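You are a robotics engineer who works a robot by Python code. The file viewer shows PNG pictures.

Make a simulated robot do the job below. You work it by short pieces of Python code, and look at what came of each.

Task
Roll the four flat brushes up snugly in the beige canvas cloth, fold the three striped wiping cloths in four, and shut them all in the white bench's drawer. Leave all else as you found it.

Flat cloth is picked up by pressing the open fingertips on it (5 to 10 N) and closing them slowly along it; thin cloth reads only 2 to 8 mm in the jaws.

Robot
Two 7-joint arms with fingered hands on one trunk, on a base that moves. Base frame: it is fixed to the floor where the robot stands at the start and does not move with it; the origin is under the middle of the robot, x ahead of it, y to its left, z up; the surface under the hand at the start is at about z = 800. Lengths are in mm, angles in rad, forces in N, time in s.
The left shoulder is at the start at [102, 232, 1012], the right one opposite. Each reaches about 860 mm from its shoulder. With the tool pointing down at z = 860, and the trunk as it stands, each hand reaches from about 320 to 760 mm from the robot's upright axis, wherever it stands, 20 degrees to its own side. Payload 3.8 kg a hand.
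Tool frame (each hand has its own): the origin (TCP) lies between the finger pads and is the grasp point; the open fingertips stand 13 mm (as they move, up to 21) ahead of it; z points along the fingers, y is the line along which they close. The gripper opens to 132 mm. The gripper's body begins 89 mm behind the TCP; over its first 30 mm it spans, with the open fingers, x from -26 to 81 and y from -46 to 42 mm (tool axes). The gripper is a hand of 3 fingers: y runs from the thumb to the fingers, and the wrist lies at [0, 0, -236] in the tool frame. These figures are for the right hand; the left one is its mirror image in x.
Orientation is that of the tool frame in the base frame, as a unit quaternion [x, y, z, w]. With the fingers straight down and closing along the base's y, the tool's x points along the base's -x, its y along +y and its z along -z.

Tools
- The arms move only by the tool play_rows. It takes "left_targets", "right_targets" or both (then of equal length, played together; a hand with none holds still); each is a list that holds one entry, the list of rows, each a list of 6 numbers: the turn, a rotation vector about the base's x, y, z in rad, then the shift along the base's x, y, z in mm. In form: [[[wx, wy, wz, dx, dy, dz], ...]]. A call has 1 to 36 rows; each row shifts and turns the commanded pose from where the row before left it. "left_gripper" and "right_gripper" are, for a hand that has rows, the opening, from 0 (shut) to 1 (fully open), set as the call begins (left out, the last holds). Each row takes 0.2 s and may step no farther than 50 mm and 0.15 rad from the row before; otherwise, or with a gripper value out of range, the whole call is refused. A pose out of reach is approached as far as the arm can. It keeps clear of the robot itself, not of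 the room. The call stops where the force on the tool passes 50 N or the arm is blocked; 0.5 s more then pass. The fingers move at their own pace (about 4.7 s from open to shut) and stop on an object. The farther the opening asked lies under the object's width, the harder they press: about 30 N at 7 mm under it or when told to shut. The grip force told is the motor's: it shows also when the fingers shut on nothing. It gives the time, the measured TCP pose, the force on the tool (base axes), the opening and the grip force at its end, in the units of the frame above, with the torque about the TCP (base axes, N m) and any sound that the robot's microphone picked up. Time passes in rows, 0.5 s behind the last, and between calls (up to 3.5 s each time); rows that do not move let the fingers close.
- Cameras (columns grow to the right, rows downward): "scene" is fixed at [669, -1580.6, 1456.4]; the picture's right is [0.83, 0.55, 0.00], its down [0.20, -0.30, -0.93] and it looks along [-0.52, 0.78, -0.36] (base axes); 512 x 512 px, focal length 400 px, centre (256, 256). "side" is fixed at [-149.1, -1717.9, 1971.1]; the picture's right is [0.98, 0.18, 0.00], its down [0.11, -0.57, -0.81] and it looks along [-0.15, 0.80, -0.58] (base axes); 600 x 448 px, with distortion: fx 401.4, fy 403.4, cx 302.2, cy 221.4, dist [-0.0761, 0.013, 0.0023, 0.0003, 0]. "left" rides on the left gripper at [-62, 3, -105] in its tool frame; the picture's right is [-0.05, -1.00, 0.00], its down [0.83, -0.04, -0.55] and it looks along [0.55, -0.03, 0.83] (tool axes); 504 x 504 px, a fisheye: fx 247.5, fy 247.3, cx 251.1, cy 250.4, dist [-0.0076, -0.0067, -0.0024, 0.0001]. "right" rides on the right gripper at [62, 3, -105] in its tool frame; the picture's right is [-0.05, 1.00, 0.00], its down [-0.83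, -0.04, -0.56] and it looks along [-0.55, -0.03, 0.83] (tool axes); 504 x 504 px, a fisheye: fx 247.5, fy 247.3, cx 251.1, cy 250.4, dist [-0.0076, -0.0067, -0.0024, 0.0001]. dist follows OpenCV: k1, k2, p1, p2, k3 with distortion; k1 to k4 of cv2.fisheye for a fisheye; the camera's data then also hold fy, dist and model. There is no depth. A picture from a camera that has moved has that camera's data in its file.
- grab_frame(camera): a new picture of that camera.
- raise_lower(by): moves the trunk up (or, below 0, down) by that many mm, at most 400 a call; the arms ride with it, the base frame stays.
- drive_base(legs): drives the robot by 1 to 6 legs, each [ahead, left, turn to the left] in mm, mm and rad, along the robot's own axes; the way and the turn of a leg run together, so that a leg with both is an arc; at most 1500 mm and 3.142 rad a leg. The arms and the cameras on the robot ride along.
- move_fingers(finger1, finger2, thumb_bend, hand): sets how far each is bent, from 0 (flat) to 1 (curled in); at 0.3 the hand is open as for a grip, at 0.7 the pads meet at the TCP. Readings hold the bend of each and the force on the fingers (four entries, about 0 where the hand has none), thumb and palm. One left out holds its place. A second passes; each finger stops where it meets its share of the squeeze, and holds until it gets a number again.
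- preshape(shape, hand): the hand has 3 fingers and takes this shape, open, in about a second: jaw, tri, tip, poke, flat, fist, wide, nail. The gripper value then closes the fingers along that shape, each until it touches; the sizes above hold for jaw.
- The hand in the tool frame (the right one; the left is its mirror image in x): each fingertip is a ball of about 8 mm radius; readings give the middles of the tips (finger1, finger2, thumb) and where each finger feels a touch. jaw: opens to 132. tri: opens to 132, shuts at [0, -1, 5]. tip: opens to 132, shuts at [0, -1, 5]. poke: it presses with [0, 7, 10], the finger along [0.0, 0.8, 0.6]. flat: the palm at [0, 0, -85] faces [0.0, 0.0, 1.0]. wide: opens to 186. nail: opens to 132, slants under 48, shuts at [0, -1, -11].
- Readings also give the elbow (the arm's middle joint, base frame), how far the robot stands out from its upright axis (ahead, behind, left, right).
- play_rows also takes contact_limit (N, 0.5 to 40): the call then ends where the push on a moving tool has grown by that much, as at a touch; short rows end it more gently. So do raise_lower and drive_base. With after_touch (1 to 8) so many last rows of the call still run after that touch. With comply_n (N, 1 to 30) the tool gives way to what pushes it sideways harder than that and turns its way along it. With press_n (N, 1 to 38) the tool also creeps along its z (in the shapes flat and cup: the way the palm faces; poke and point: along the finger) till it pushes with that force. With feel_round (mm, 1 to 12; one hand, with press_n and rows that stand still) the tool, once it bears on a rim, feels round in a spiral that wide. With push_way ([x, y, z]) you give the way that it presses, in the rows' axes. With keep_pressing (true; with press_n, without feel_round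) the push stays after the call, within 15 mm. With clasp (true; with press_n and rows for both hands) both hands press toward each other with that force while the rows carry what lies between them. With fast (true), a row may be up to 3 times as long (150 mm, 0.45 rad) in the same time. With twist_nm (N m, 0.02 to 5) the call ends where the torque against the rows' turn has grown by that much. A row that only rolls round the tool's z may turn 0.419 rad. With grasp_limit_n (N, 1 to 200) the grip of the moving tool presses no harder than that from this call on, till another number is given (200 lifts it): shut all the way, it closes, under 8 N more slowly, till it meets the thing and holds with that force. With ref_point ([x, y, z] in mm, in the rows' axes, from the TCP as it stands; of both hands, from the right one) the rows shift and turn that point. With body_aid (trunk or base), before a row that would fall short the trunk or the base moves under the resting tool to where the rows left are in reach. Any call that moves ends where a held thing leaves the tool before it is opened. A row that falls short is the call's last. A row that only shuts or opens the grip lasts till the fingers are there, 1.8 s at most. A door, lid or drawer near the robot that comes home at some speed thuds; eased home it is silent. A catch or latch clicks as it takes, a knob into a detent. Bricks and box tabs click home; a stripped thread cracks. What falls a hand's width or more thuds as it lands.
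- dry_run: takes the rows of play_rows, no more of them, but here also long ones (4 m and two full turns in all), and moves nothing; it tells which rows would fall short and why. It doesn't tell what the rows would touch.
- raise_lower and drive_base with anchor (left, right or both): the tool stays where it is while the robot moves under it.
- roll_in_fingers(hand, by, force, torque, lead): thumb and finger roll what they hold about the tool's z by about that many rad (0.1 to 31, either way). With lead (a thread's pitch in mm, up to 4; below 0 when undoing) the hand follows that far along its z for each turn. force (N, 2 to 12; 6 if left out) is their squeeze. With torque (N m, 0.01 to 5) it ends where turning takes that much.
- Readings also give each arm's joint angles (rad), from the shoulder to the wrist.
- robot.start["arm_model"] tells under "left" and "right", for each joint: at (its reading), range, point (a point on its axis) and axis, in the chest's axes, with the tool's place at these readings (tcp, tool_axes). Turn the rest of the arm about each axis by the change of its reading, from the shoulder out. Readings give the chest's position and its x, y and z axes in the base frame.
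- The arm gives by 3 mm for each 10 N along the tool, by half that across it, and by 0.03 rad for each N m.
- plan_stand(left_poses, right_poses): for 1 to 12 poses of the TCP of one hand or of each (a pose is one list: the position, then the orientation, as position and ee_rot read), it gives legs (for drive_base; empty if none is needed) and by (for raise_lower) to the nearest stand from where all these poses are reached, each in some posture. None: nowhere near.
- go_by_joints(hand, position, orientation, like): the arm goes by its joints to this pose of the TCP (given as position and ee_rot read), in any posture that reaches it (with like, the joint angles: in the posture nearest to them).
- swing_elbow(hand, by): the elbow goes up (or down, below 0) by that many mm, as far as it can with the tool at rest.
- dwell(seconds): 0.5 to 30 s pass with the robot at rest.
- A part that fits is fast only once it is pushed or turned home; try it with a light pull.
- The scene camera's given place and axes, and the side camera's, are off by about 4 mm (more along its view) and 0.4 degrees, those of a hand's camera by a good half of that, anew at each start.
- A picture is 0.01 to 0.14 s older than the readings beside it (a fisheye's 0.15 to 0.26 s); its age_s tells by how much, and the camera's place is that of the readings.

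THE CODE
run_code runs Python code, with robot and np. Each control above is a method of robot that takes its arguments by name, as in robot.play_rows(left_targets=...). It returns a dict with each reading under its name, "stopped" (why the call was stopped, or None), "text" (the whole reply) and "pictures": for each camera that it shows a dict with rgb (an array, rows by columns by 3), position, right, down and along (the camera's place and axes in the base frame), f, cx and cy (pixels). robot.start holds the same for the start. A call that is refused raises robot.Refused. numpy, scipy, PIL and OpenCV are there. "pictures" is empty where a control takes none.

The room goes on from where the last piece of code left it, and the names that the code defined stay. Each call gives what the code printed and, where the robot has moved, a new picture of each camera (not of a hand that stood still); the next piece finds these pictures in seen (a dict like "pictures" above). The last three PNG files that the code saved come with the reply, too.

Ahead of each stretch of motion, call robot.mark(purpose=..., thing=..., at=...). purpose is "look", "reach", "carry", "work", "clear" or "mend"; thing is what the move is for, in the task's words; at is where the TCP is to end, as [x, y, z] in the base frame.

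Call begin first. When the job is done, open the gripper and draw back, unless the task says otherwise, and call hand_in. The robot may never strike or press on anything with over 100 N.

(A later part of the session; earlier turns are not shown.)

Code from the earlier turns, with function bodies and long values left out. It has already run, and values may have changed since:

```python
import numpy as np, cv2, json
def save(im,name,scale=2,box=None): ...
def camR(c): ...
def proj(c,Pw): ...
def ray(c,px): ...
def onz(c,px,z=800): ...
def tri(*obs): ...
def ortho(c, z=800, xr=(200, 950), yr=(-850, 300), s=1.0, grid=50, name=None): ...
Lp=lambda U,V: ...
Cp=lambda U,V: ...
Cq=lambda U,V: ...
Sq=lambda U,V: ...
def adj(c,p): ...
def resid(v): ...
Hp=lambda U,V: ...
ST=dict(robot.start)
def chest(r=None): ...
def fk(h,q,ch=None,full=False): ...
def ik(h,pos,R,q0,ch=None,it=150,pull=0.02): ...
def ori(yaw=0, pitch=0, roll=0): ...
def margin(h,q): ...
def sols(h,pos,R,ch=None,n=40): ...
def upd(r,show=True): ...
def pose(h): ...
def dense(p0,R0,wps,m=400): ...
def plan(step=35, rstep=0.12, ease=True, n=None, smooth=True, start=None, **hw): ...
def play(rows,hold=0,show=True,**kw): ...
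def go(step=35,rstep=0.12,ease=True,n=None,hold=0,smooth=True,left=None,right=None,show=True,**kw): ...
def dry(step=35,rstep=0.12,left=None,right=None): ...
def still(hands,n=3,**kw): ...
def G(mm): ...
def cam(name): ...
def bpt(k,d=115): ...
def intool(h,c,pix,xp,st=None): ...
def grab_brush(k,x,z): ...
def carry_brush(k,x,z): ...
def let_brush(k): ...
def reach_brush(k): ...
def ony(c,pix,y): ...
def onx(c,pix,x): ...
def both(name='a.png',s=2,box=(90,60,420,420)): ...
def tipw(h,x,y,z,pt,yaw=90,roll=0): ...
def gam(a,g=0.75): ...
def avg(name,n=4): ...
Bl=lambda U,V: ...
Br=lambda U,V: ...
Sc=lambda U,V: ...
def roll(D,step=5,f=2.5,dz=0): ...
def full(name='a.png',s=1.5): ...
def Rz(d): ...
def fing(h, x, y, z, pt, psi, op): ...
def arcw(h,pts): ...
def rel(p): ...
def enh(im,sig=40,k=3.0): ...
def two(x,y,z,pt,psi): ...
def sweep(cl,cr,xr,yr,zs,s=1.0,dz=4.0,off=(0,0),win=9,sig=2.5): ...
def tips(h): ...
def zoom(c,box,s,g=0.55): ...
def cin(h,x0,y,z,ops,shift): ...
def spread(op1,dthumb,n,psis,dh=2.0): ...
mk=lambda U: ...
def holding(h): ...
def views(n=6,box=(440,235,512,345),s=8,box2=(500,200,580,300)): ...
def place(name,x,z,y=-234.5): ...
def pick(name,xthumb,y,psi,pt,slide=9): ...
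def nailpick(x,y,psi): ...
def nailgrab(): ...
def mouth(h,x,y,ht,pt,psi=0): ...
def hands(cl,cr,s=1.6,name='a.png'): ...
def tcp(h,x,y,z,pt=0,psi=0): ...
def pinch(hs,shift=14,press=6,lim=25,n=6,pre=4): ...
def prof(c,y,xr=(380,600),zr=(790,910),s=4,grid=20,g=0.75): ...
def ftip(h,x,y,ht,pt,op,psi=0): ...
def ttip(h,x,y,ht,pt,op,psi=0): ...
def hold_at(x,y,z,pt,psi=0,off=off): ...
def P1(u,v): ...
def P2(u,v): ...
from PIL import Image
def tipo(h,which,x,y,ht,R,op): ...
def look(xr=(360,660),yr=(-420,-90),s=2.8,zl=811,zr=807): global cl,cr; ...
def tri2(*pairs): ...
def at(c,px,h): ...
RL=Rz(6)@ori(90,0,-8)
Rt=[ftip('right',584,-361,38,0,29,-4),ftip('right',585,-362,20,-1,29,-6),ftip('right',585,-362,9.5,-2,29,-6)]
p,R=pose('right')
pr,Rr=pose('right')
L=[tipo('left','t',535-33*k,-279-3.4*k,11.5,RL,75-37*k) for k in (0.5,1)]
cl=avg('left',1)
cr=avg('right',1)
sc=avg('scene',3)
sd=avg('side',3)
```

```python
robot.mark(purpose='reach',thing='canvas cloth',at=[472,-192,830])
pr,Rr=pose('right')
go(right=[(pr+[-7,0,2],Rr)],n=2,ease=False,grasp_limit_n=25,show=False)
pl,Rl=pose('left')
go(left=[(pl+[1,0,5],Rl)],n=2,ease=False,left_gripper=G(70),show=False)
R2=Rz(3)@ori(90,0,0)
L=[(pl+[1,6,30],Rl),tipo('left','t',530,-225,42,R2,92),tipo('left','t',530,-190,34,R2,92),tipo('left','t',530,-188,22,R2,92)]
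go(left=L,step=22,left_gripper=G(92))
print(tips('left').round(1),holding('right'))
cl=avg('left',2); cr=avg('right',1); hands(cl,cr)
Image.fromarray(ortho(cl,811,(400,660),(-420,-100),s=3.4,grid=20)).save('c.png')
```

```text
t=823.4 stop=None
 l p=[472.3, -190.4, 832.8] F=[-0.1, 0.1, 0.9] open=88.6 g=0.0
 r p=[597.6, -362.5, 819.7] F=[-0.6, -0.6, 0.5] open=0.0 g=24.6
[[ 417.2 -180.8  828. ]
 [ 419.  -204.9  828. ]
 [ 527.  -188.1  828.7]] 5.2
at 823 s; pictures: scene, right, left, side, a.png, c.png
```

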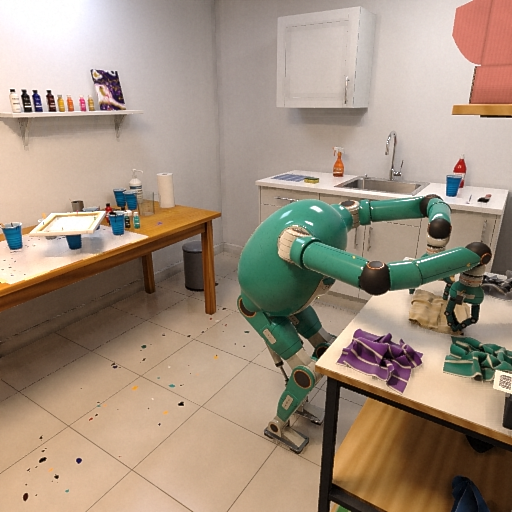

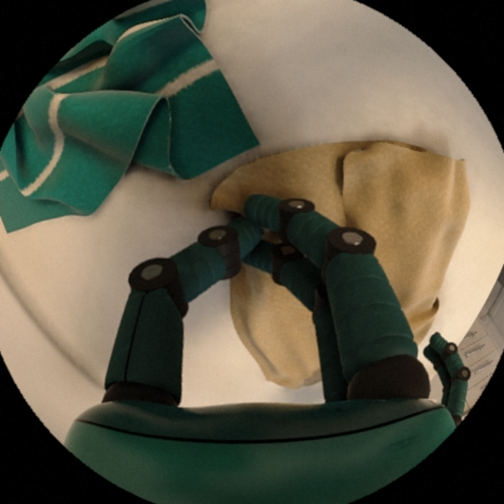

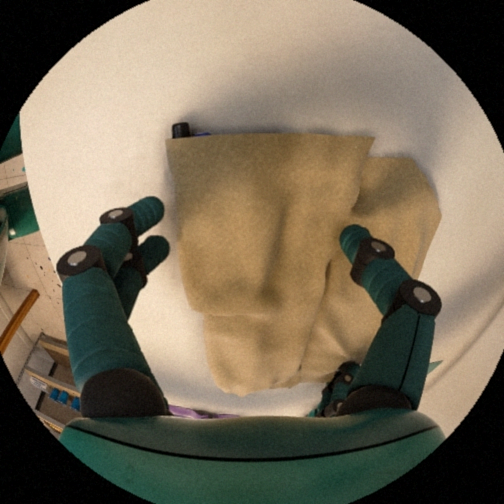

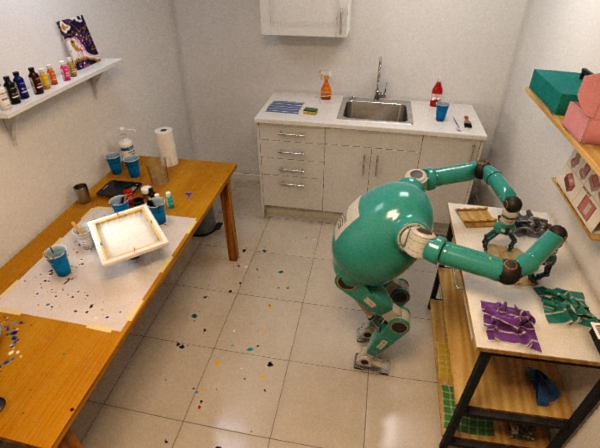

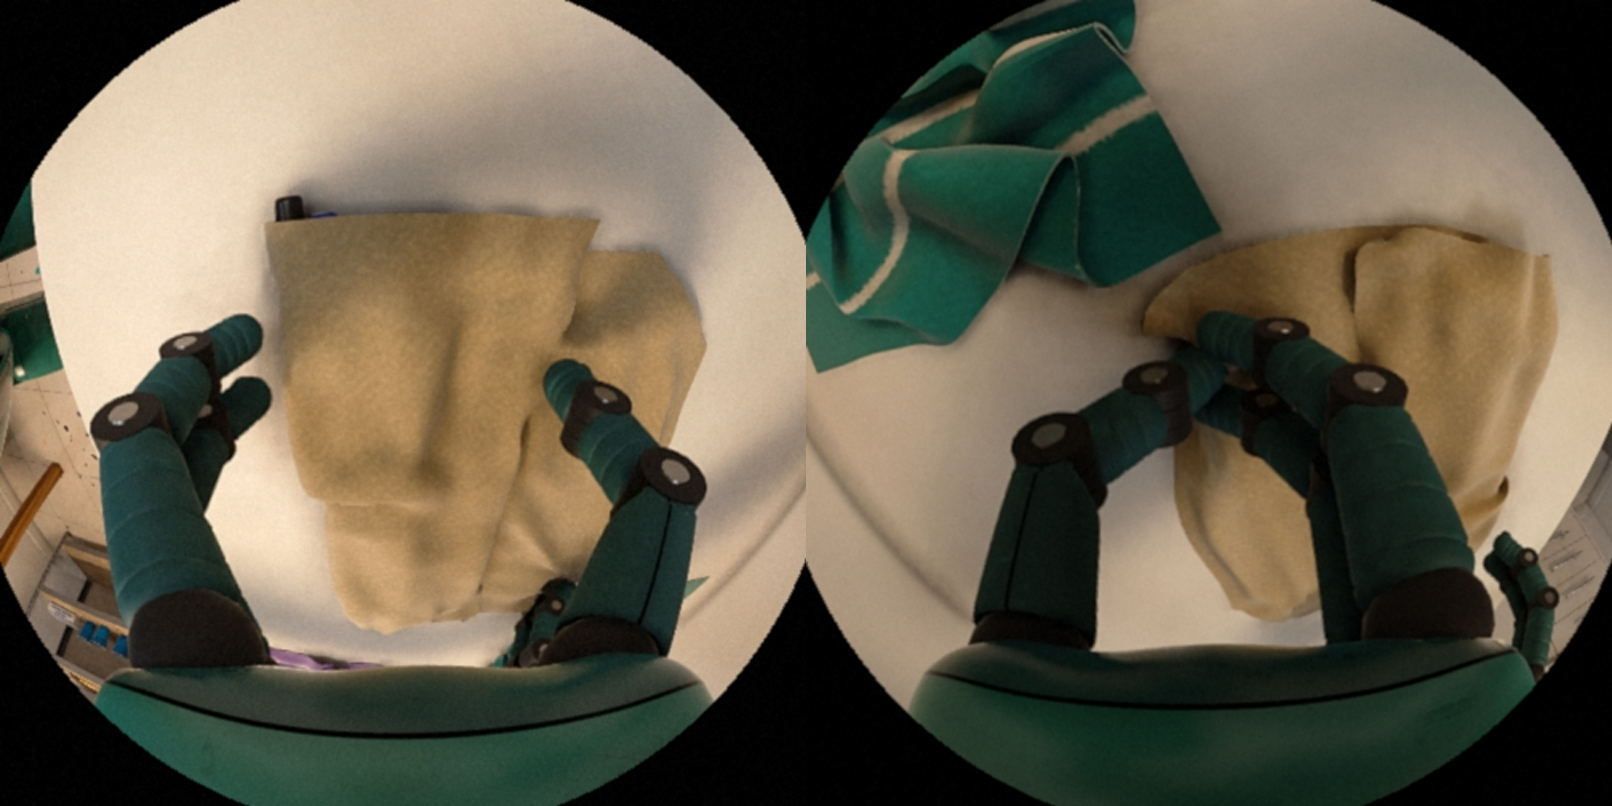

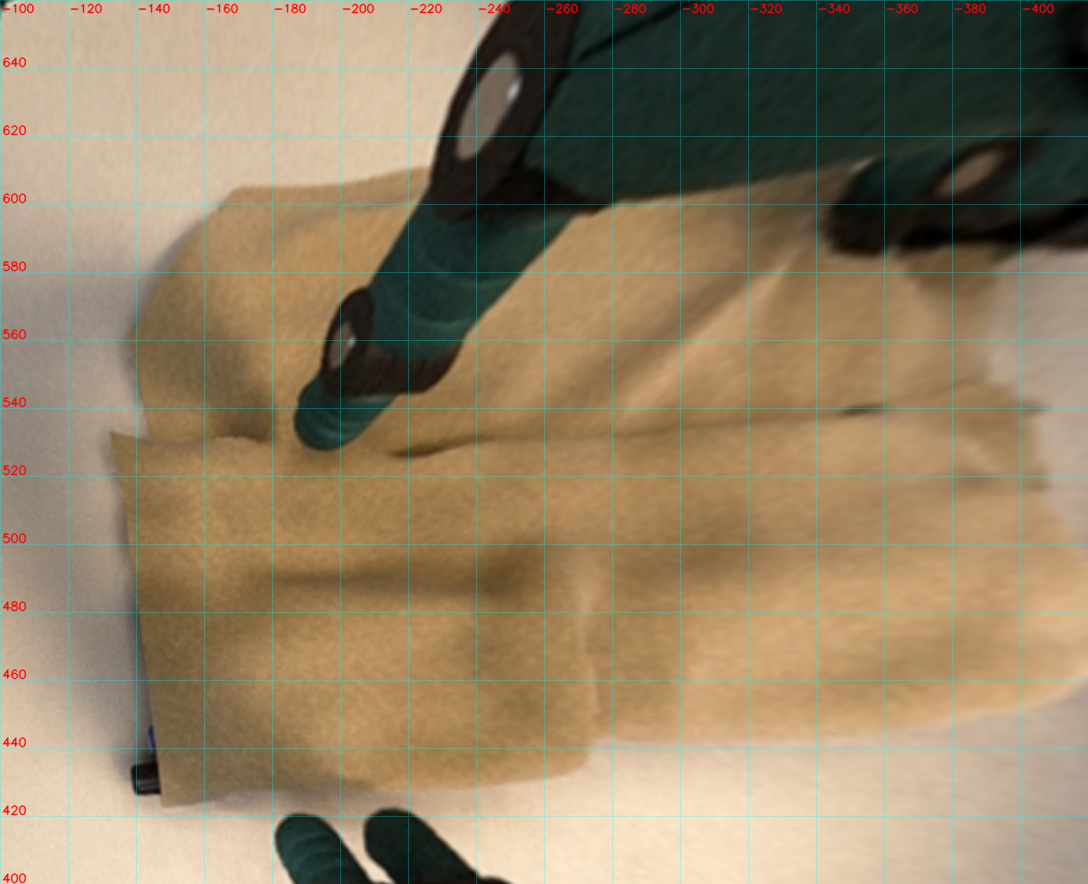

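```python
robot.mark(purpose='work',thing='canvas cloth',at=[450,-194,823])
R2=Rz(5)@ori(90,2,0)
go(left=[tipo('left','t',514,-188,17,R2,79),tipo('left','t',508,-189,13.5,R2,72)],n=4,ease=False,left_gripper=G(72),show=False)
print(tips('left').round(1),ST['left_finger forces'])
L=[tipo('left','t',508-35*k,-189-3*k,13.5-1.0*k,R2,72-42*k) for k in (0.5,1)]
go(left=L,n=9,ease=False,hold=2,left_gripper=G(27),grasp_limit_n=9)
print(tips('left').round(1),ST['left_finger forces'],holding('right'))
cl=avg('left',2); cr=avg('right',1); hands(cl,cr)
sc=avg('scene',3); sd=avg('side',3)
Image.fromarray(np.hstack([zoom(sc,(400,270,490,345),11,0.9),zoom(sd,(470,225,545,300),11,0.9)])).save('b.png')
```

```text
[[ 417.6 -184.9  816.6]
 [ 420.3 -209.   816.5]
 [ 505.7 -188.9  820.8]] [0.1, 0.0, 0.0, 0.1, 0.0, 0.0]
t=826.9 stop=None
 l p=[448.2, -194.9, 827.9] F=[2.2, 0.3, 10.3] open=33.8 g=5.4
 r p=[597.4, -362.5, 819.8] F=[-0.6, -0.5, 0.7] open=0.0 g=24.8
[[ 425.6 -184.8  821.7]
 [ 429.4 -208.7  822.7]
 [ 474.9 -193.   825.8]] [0.1, 0.0, 0.1, 0.0, 3.1, 0.1] 5.2
at 827 s; pictures: scene, left, side, a.png, b.png
```

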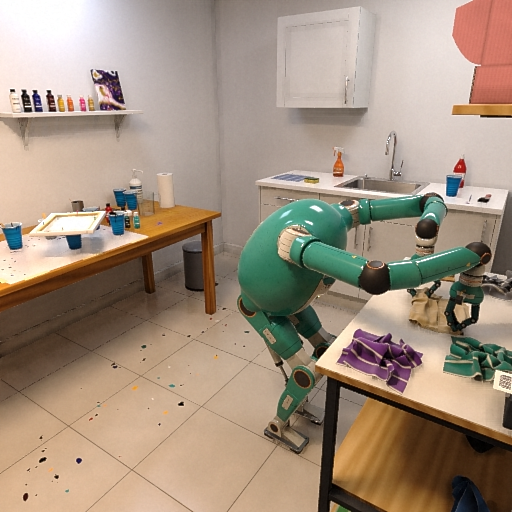

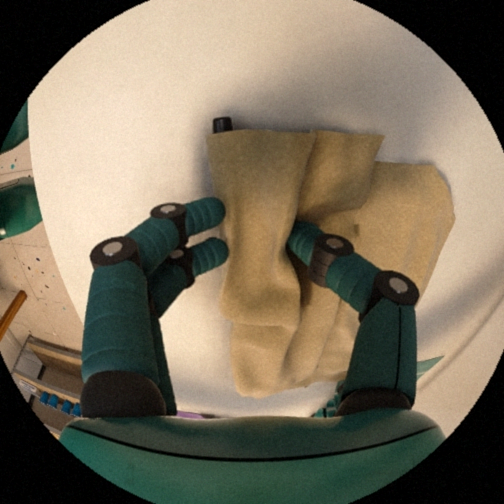

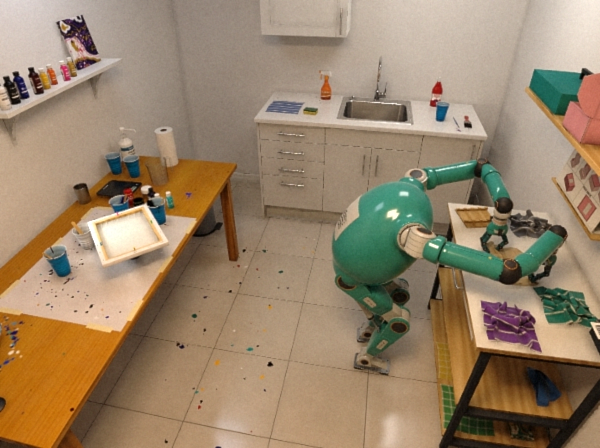

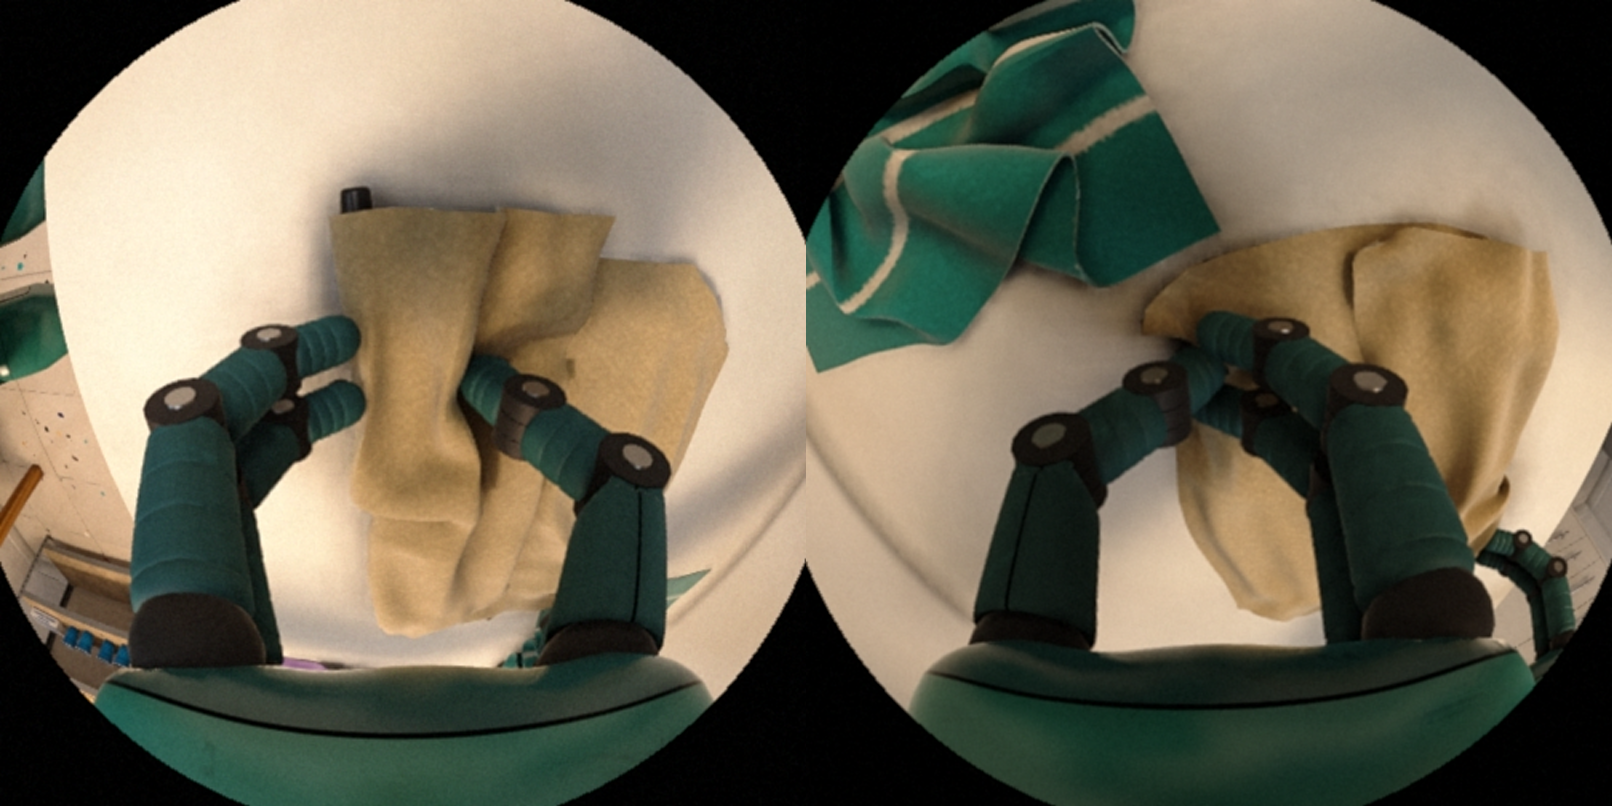

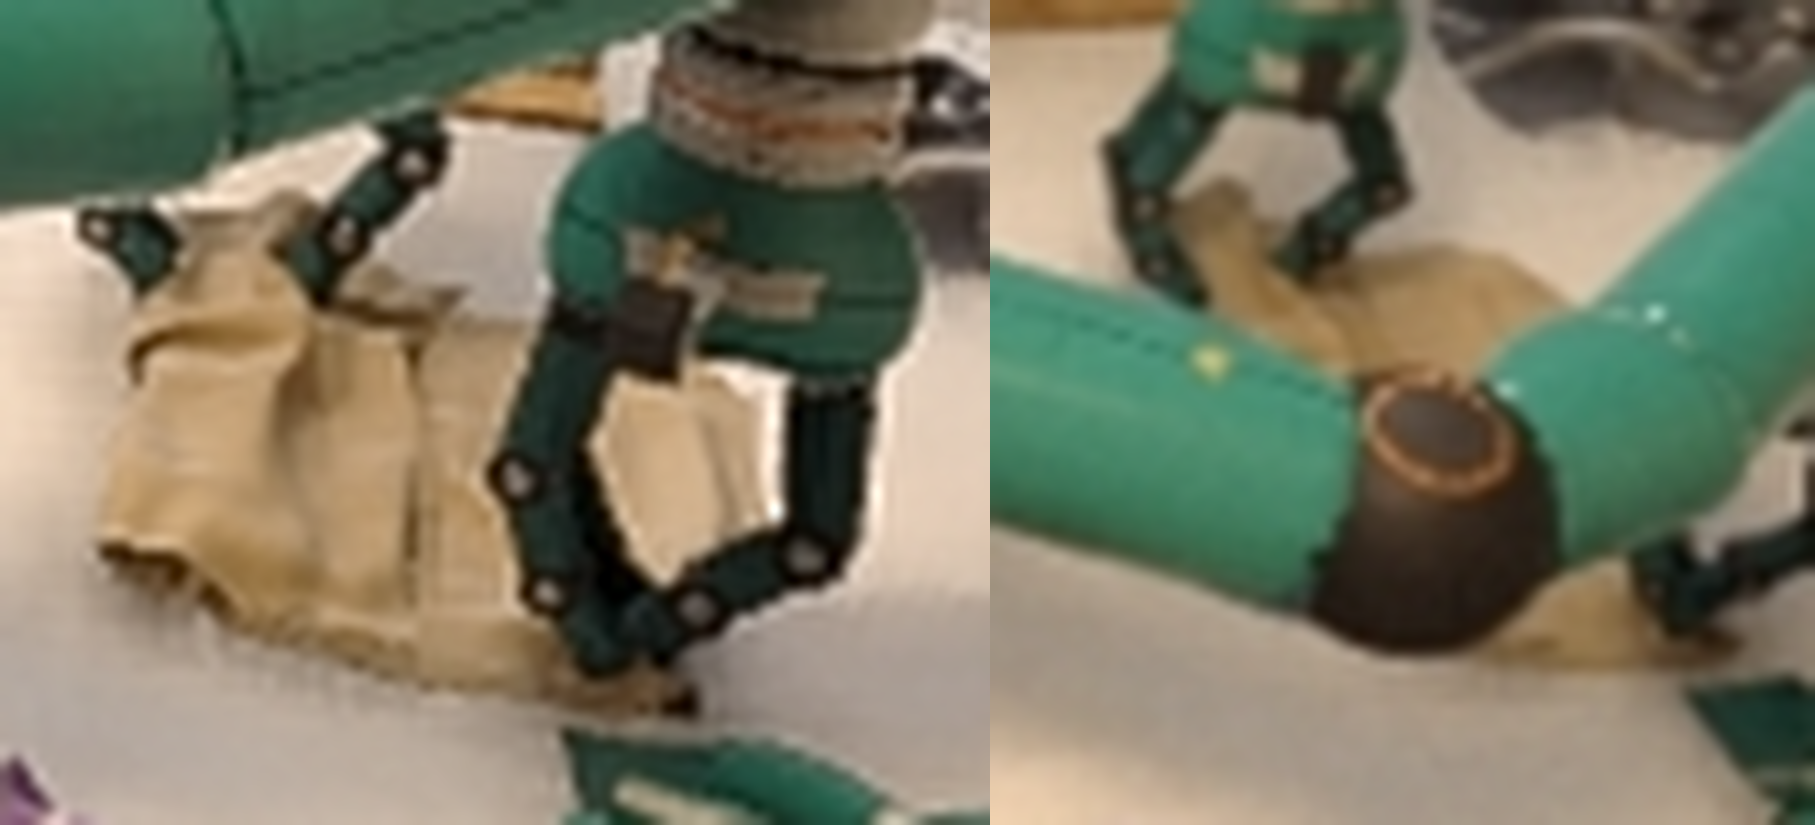

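```python
robot.mark(purpose='reach',thing='canvas cloth',at=[592,-195,840])
pl,Rl=pose('left')
go(left=[(pl+[0,0,3],Rl)],n=3,ease=False,left_gripper=G(56),show=False)
pl,Rl=pose('left')
L=[(pl+[4,0,24],Rl),tcp('left',530,-195,864,1,5),tcp('left',590,-195,846,-1,6)]
go(left=L[:1],n=2,ease=False,show=False)
go(left=L[1:],step=24,left_gripper=G(30),grasp_limit_n=25)
cl=avg('left',2); cr=avg('right',1); hands(cl,cr)
Image.fromarray(ortho(cl,809,(400,660),(-420,-100),s=3.4,grid=20)).save('c.png')
sc=avg('scene',3); sd=avg('side',3)
Image.fromarray(np.hstack([zoom(sc,(400,270,490,345),11,0.9),zoom(sd,(470,225,545,300),11,0.9)])).save('b.png')
```

```text
t=831.0 stop=None
 l p=[590.1, -195.0, 845.4] F=[-0.7, -0.3, 0.9] open=29.2 g=0.1
 r p=[597.6, -362.4, 819.7] F=[-0.6, -0.6, 0.5] open=0.0 g=24.7
at 831 s; pictures: scene, left, side, a.png, c.png, b.png
```

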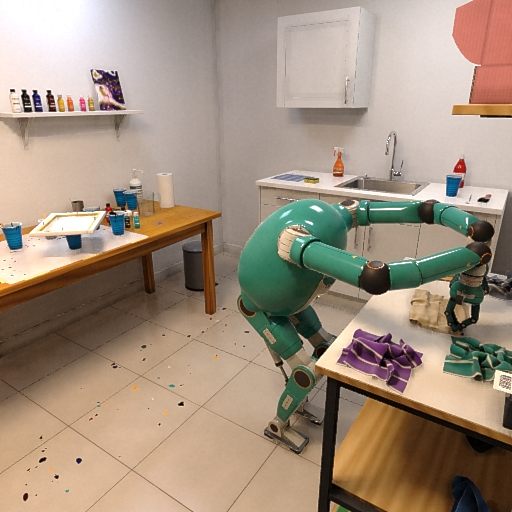

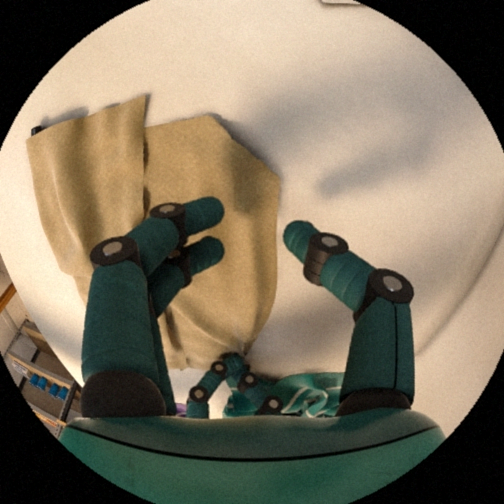

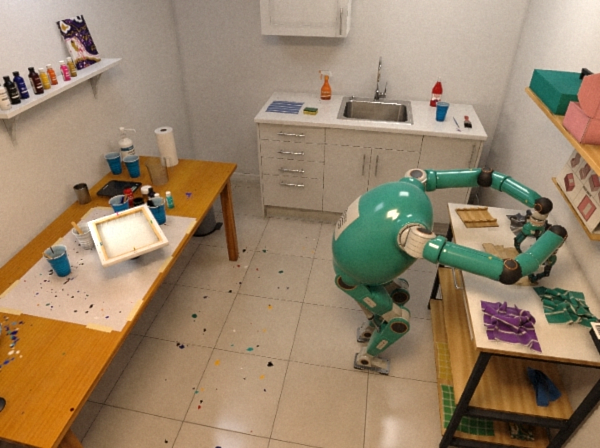

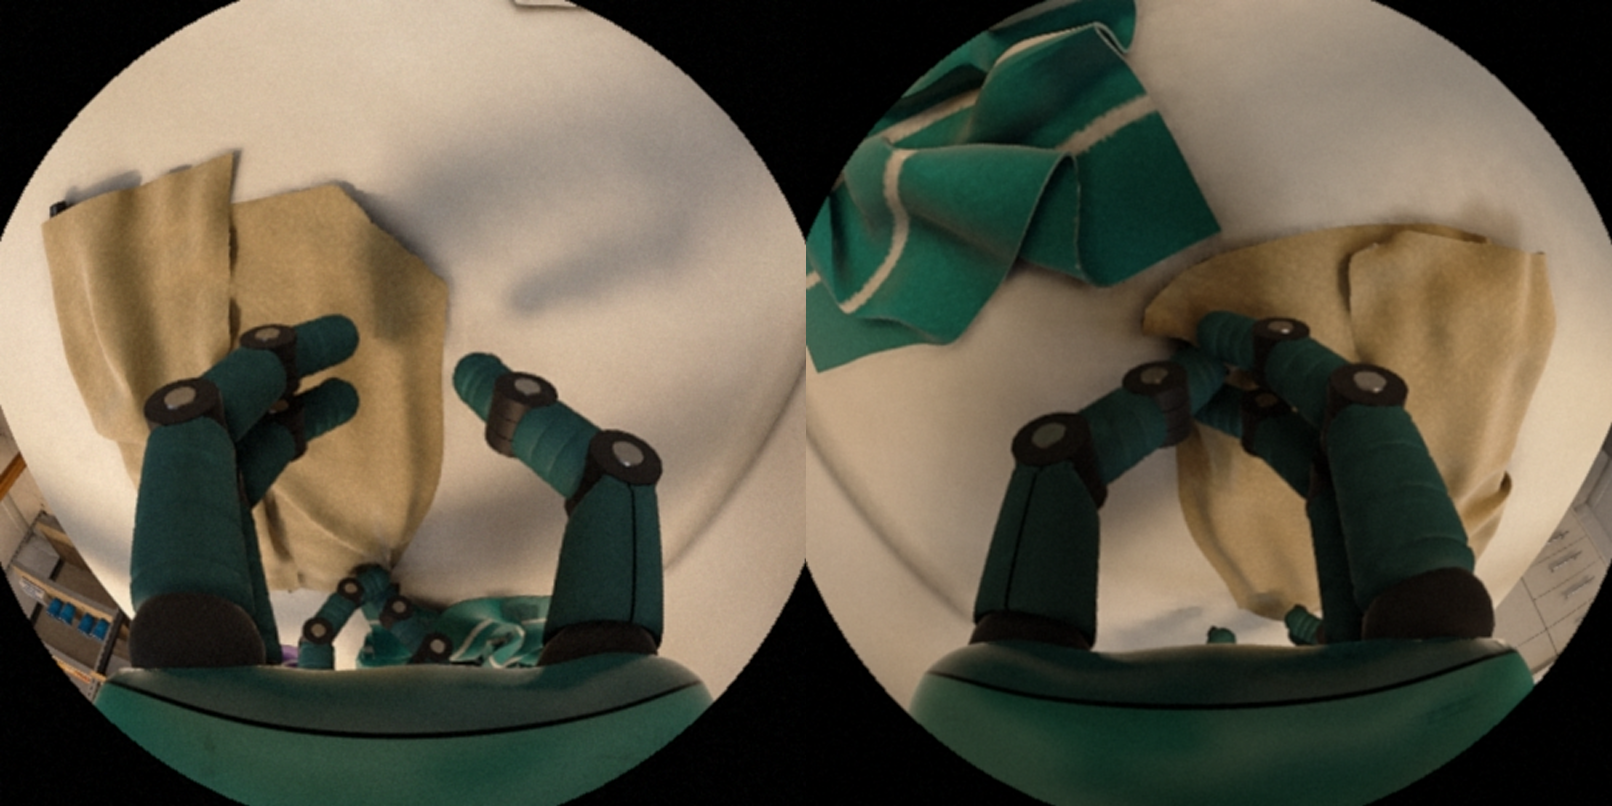

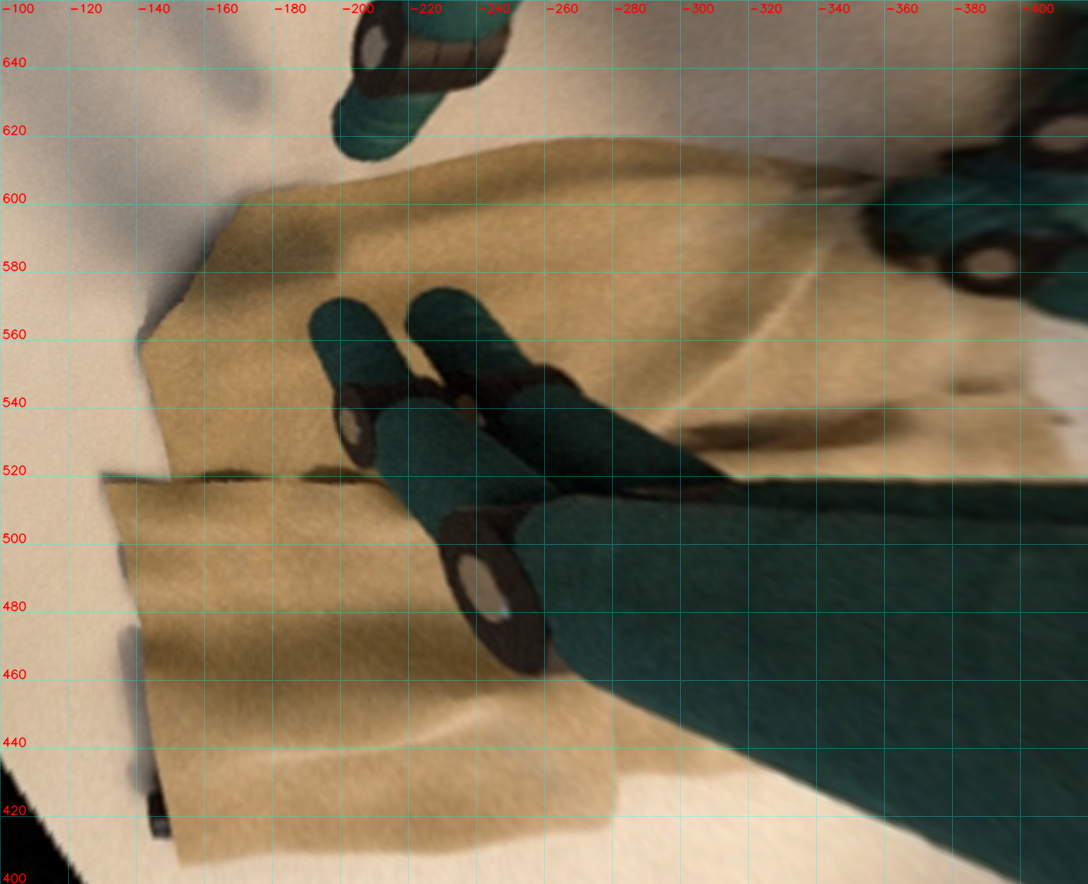

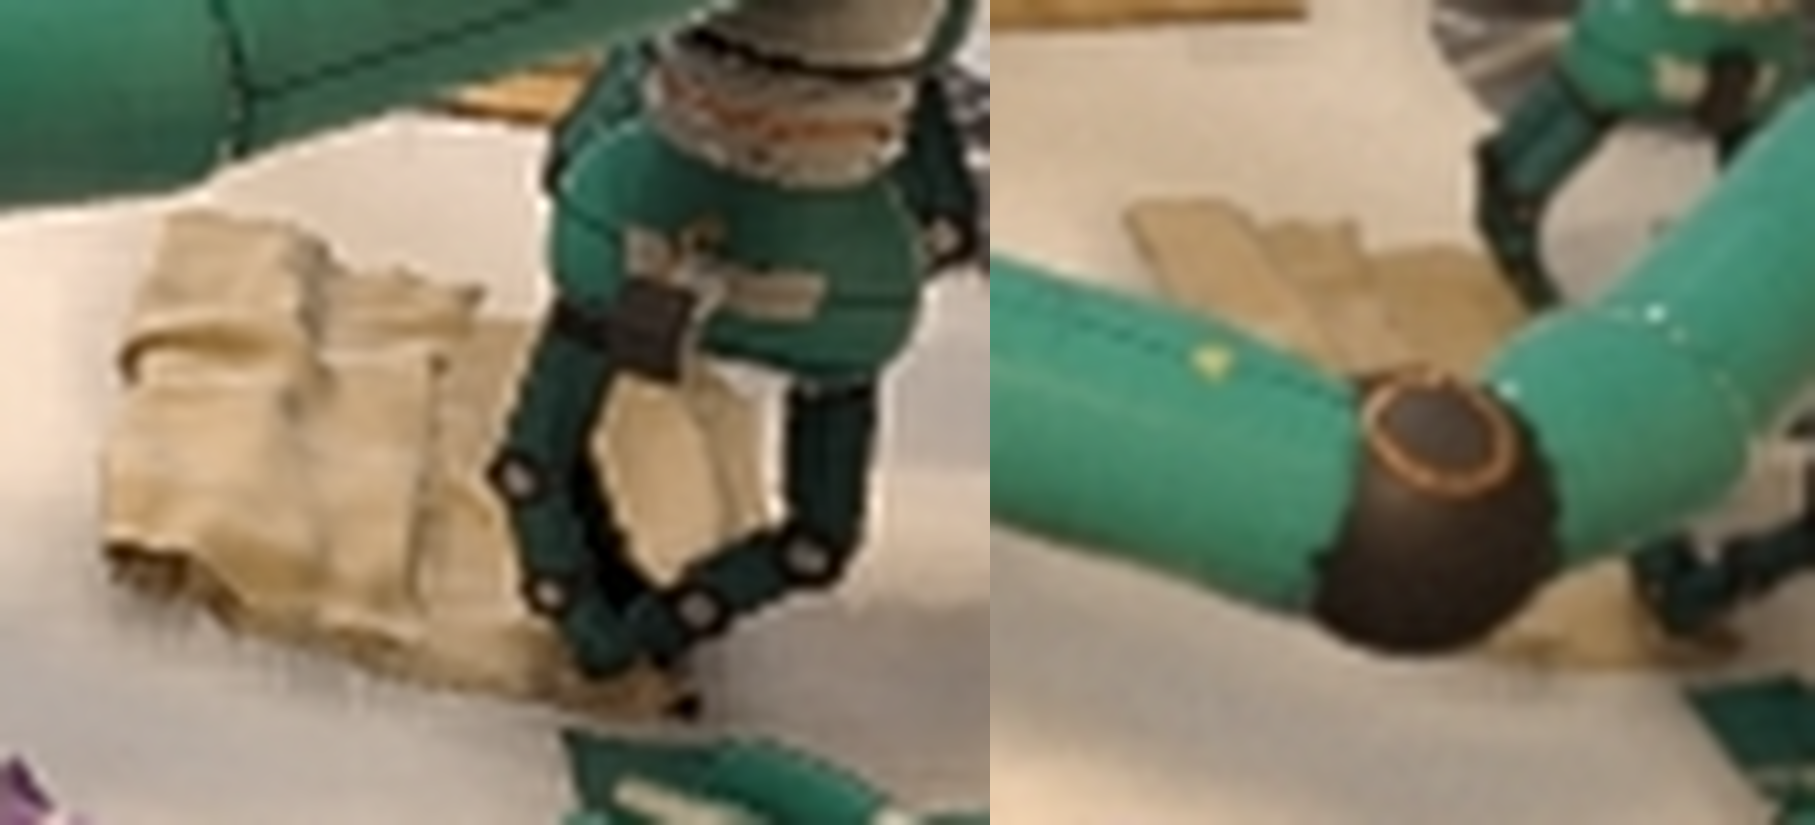

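```python
robot.mark(purpose='reach',thing='canvas cloth',at=[583,-207,820])
go(left=[ftip('left',576,-206,22,-1,31,8),ftip('left',576,-207,9.3,-1,31,8)],step=12,left_gripper=G(31),show=False)
pinch(['left'],shift=15,press=6,lim=25,n=7,pre=3)
print(ST['left_fingertips'])
cl=avg('left',1); cr=avg('right',1); hands(cl,cr)
```

```text
left pressed [[572.6, -195.1, 815.2], [575.9, -218.1, 816.1], [620.3, -199.9, 816.5]] [0.0, 0.0, 0.0, 0.1, 3.2, 0.0] [-0.7, 0.9, 5.9]
t=835.4 stop=None
 l p=[582.6, -205.4, 822.6] F=[0.7, -0.3, 8.1] open=0.0 g=25.2
 r p=[597.4, -362.5, 819.8] F=[-0.5, -0.5, 0.6] open=0.0 g=25.3
holding [11.6]
[[-11.6, 3.9, 7.2], [12.0, 5.0, 6.2], [-0.6, -7.1, 5.9]]
at 836 s; pictures: scene, left, side, a.png
```

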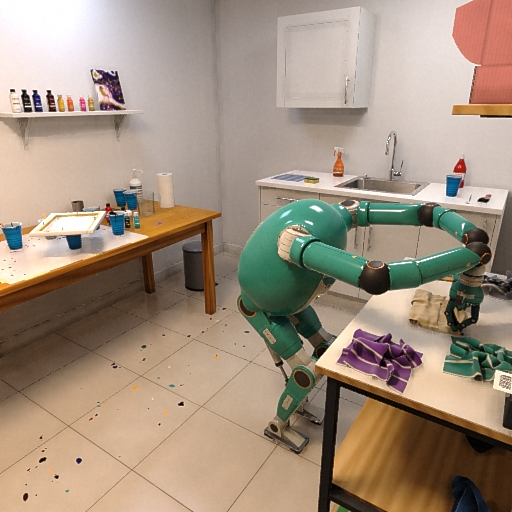

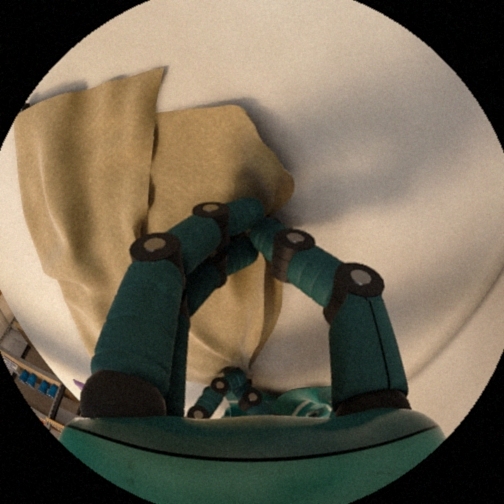

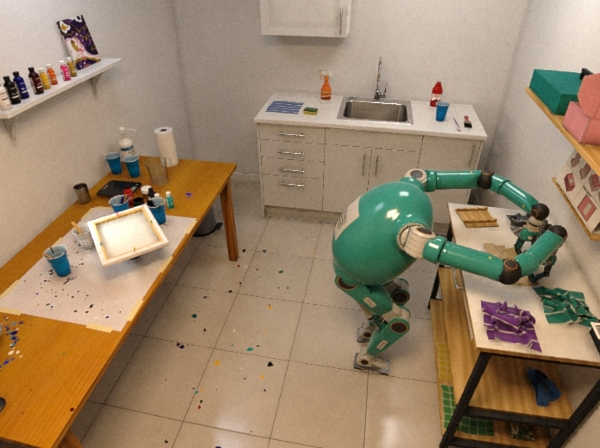

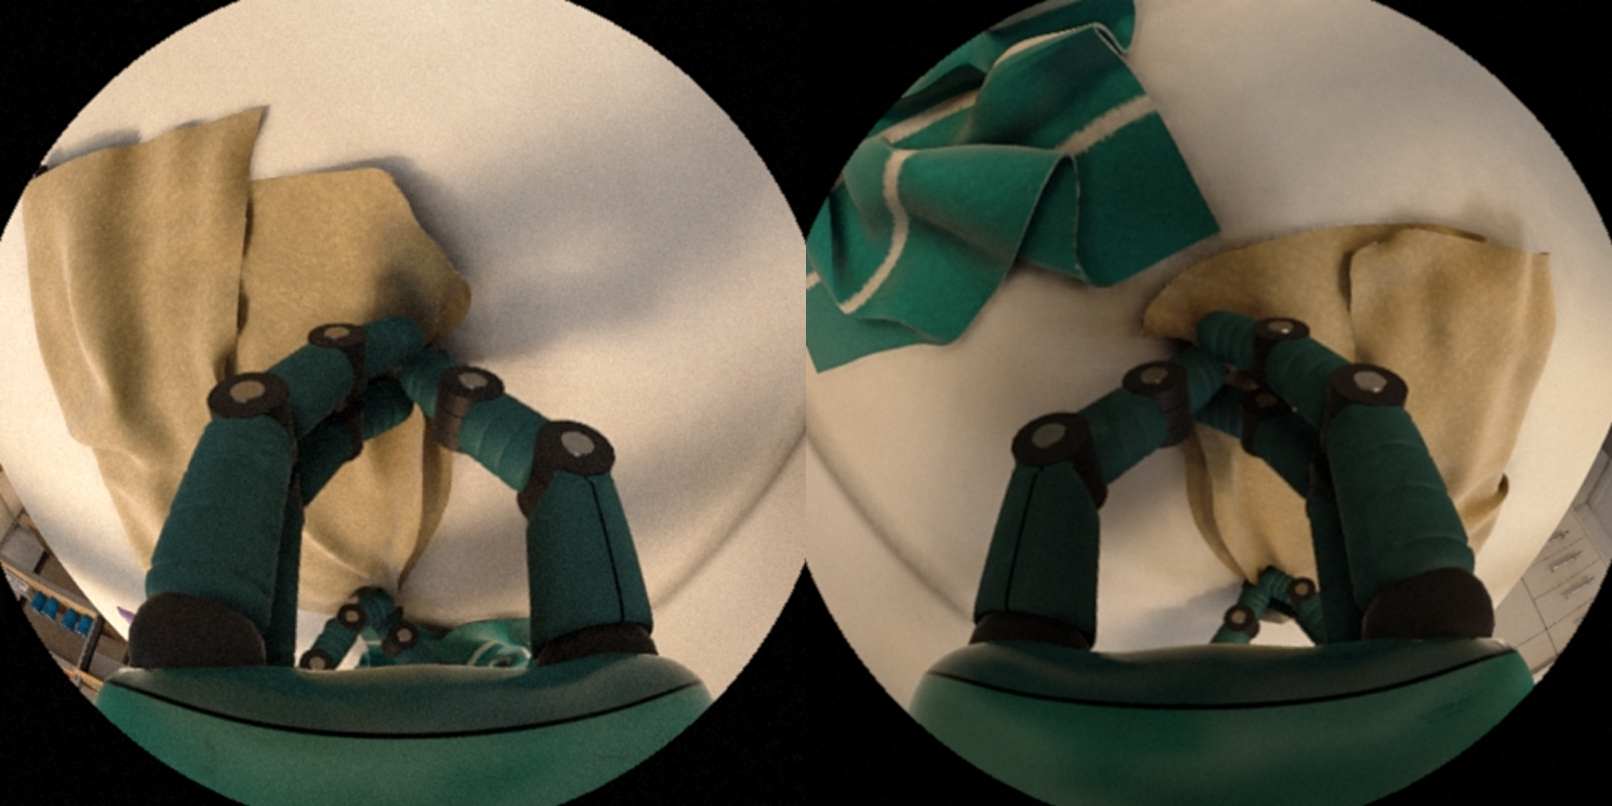

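```python
robot.mark(purpose='work',thing='canvas cloth',at=[484,-208,916])
L=[tcp('left',574,-205,856,0,8),tcp('left',540,-206,896,0,8),tcp('left',484,-208,917,0,8)]
Rt=[tcp('right',591,-361,846,0,-2),tcp('right',562,-361,878,0,2),tcp('right',514,-361,894,0,6)]
go(left=L,right=Rt,step=14)
print(holding('left'),holding('right'))
def peek(box=(400,255,490,345),box2=(465,205,555,295)):
    global cl,cr,sc,sd
    cl=avg('left',1); cr=avg('right',1); hands(cl,cr)
    sc=avg('scene',2); sd=avg('side',2)
    s=900/(box[3]-box[1]); s2=900/(box2[3]-box2[1])
    a=zoom(sc,box,s,0.9); b=zoom(sd,box2,s2,0.9); h=min(len(a),len(b))
    Image.fromarray(np.hstack([a[:h],b[:h]])).save('b.png')
peek()
```

```text
t=838.6 stop=None
 l p=[483.0, -207.7, 913.2] F=[-0.5, 0.2, 0.6] open=0.0 g=24.8
 r p=[513.8, -360.6, 893.5] F=[-0.5, -0.6, -0.2] open=0.0 g=24.8
10.4 4.5
at 839 s; pictures: scene, right, left, side, a.png, b.png
```

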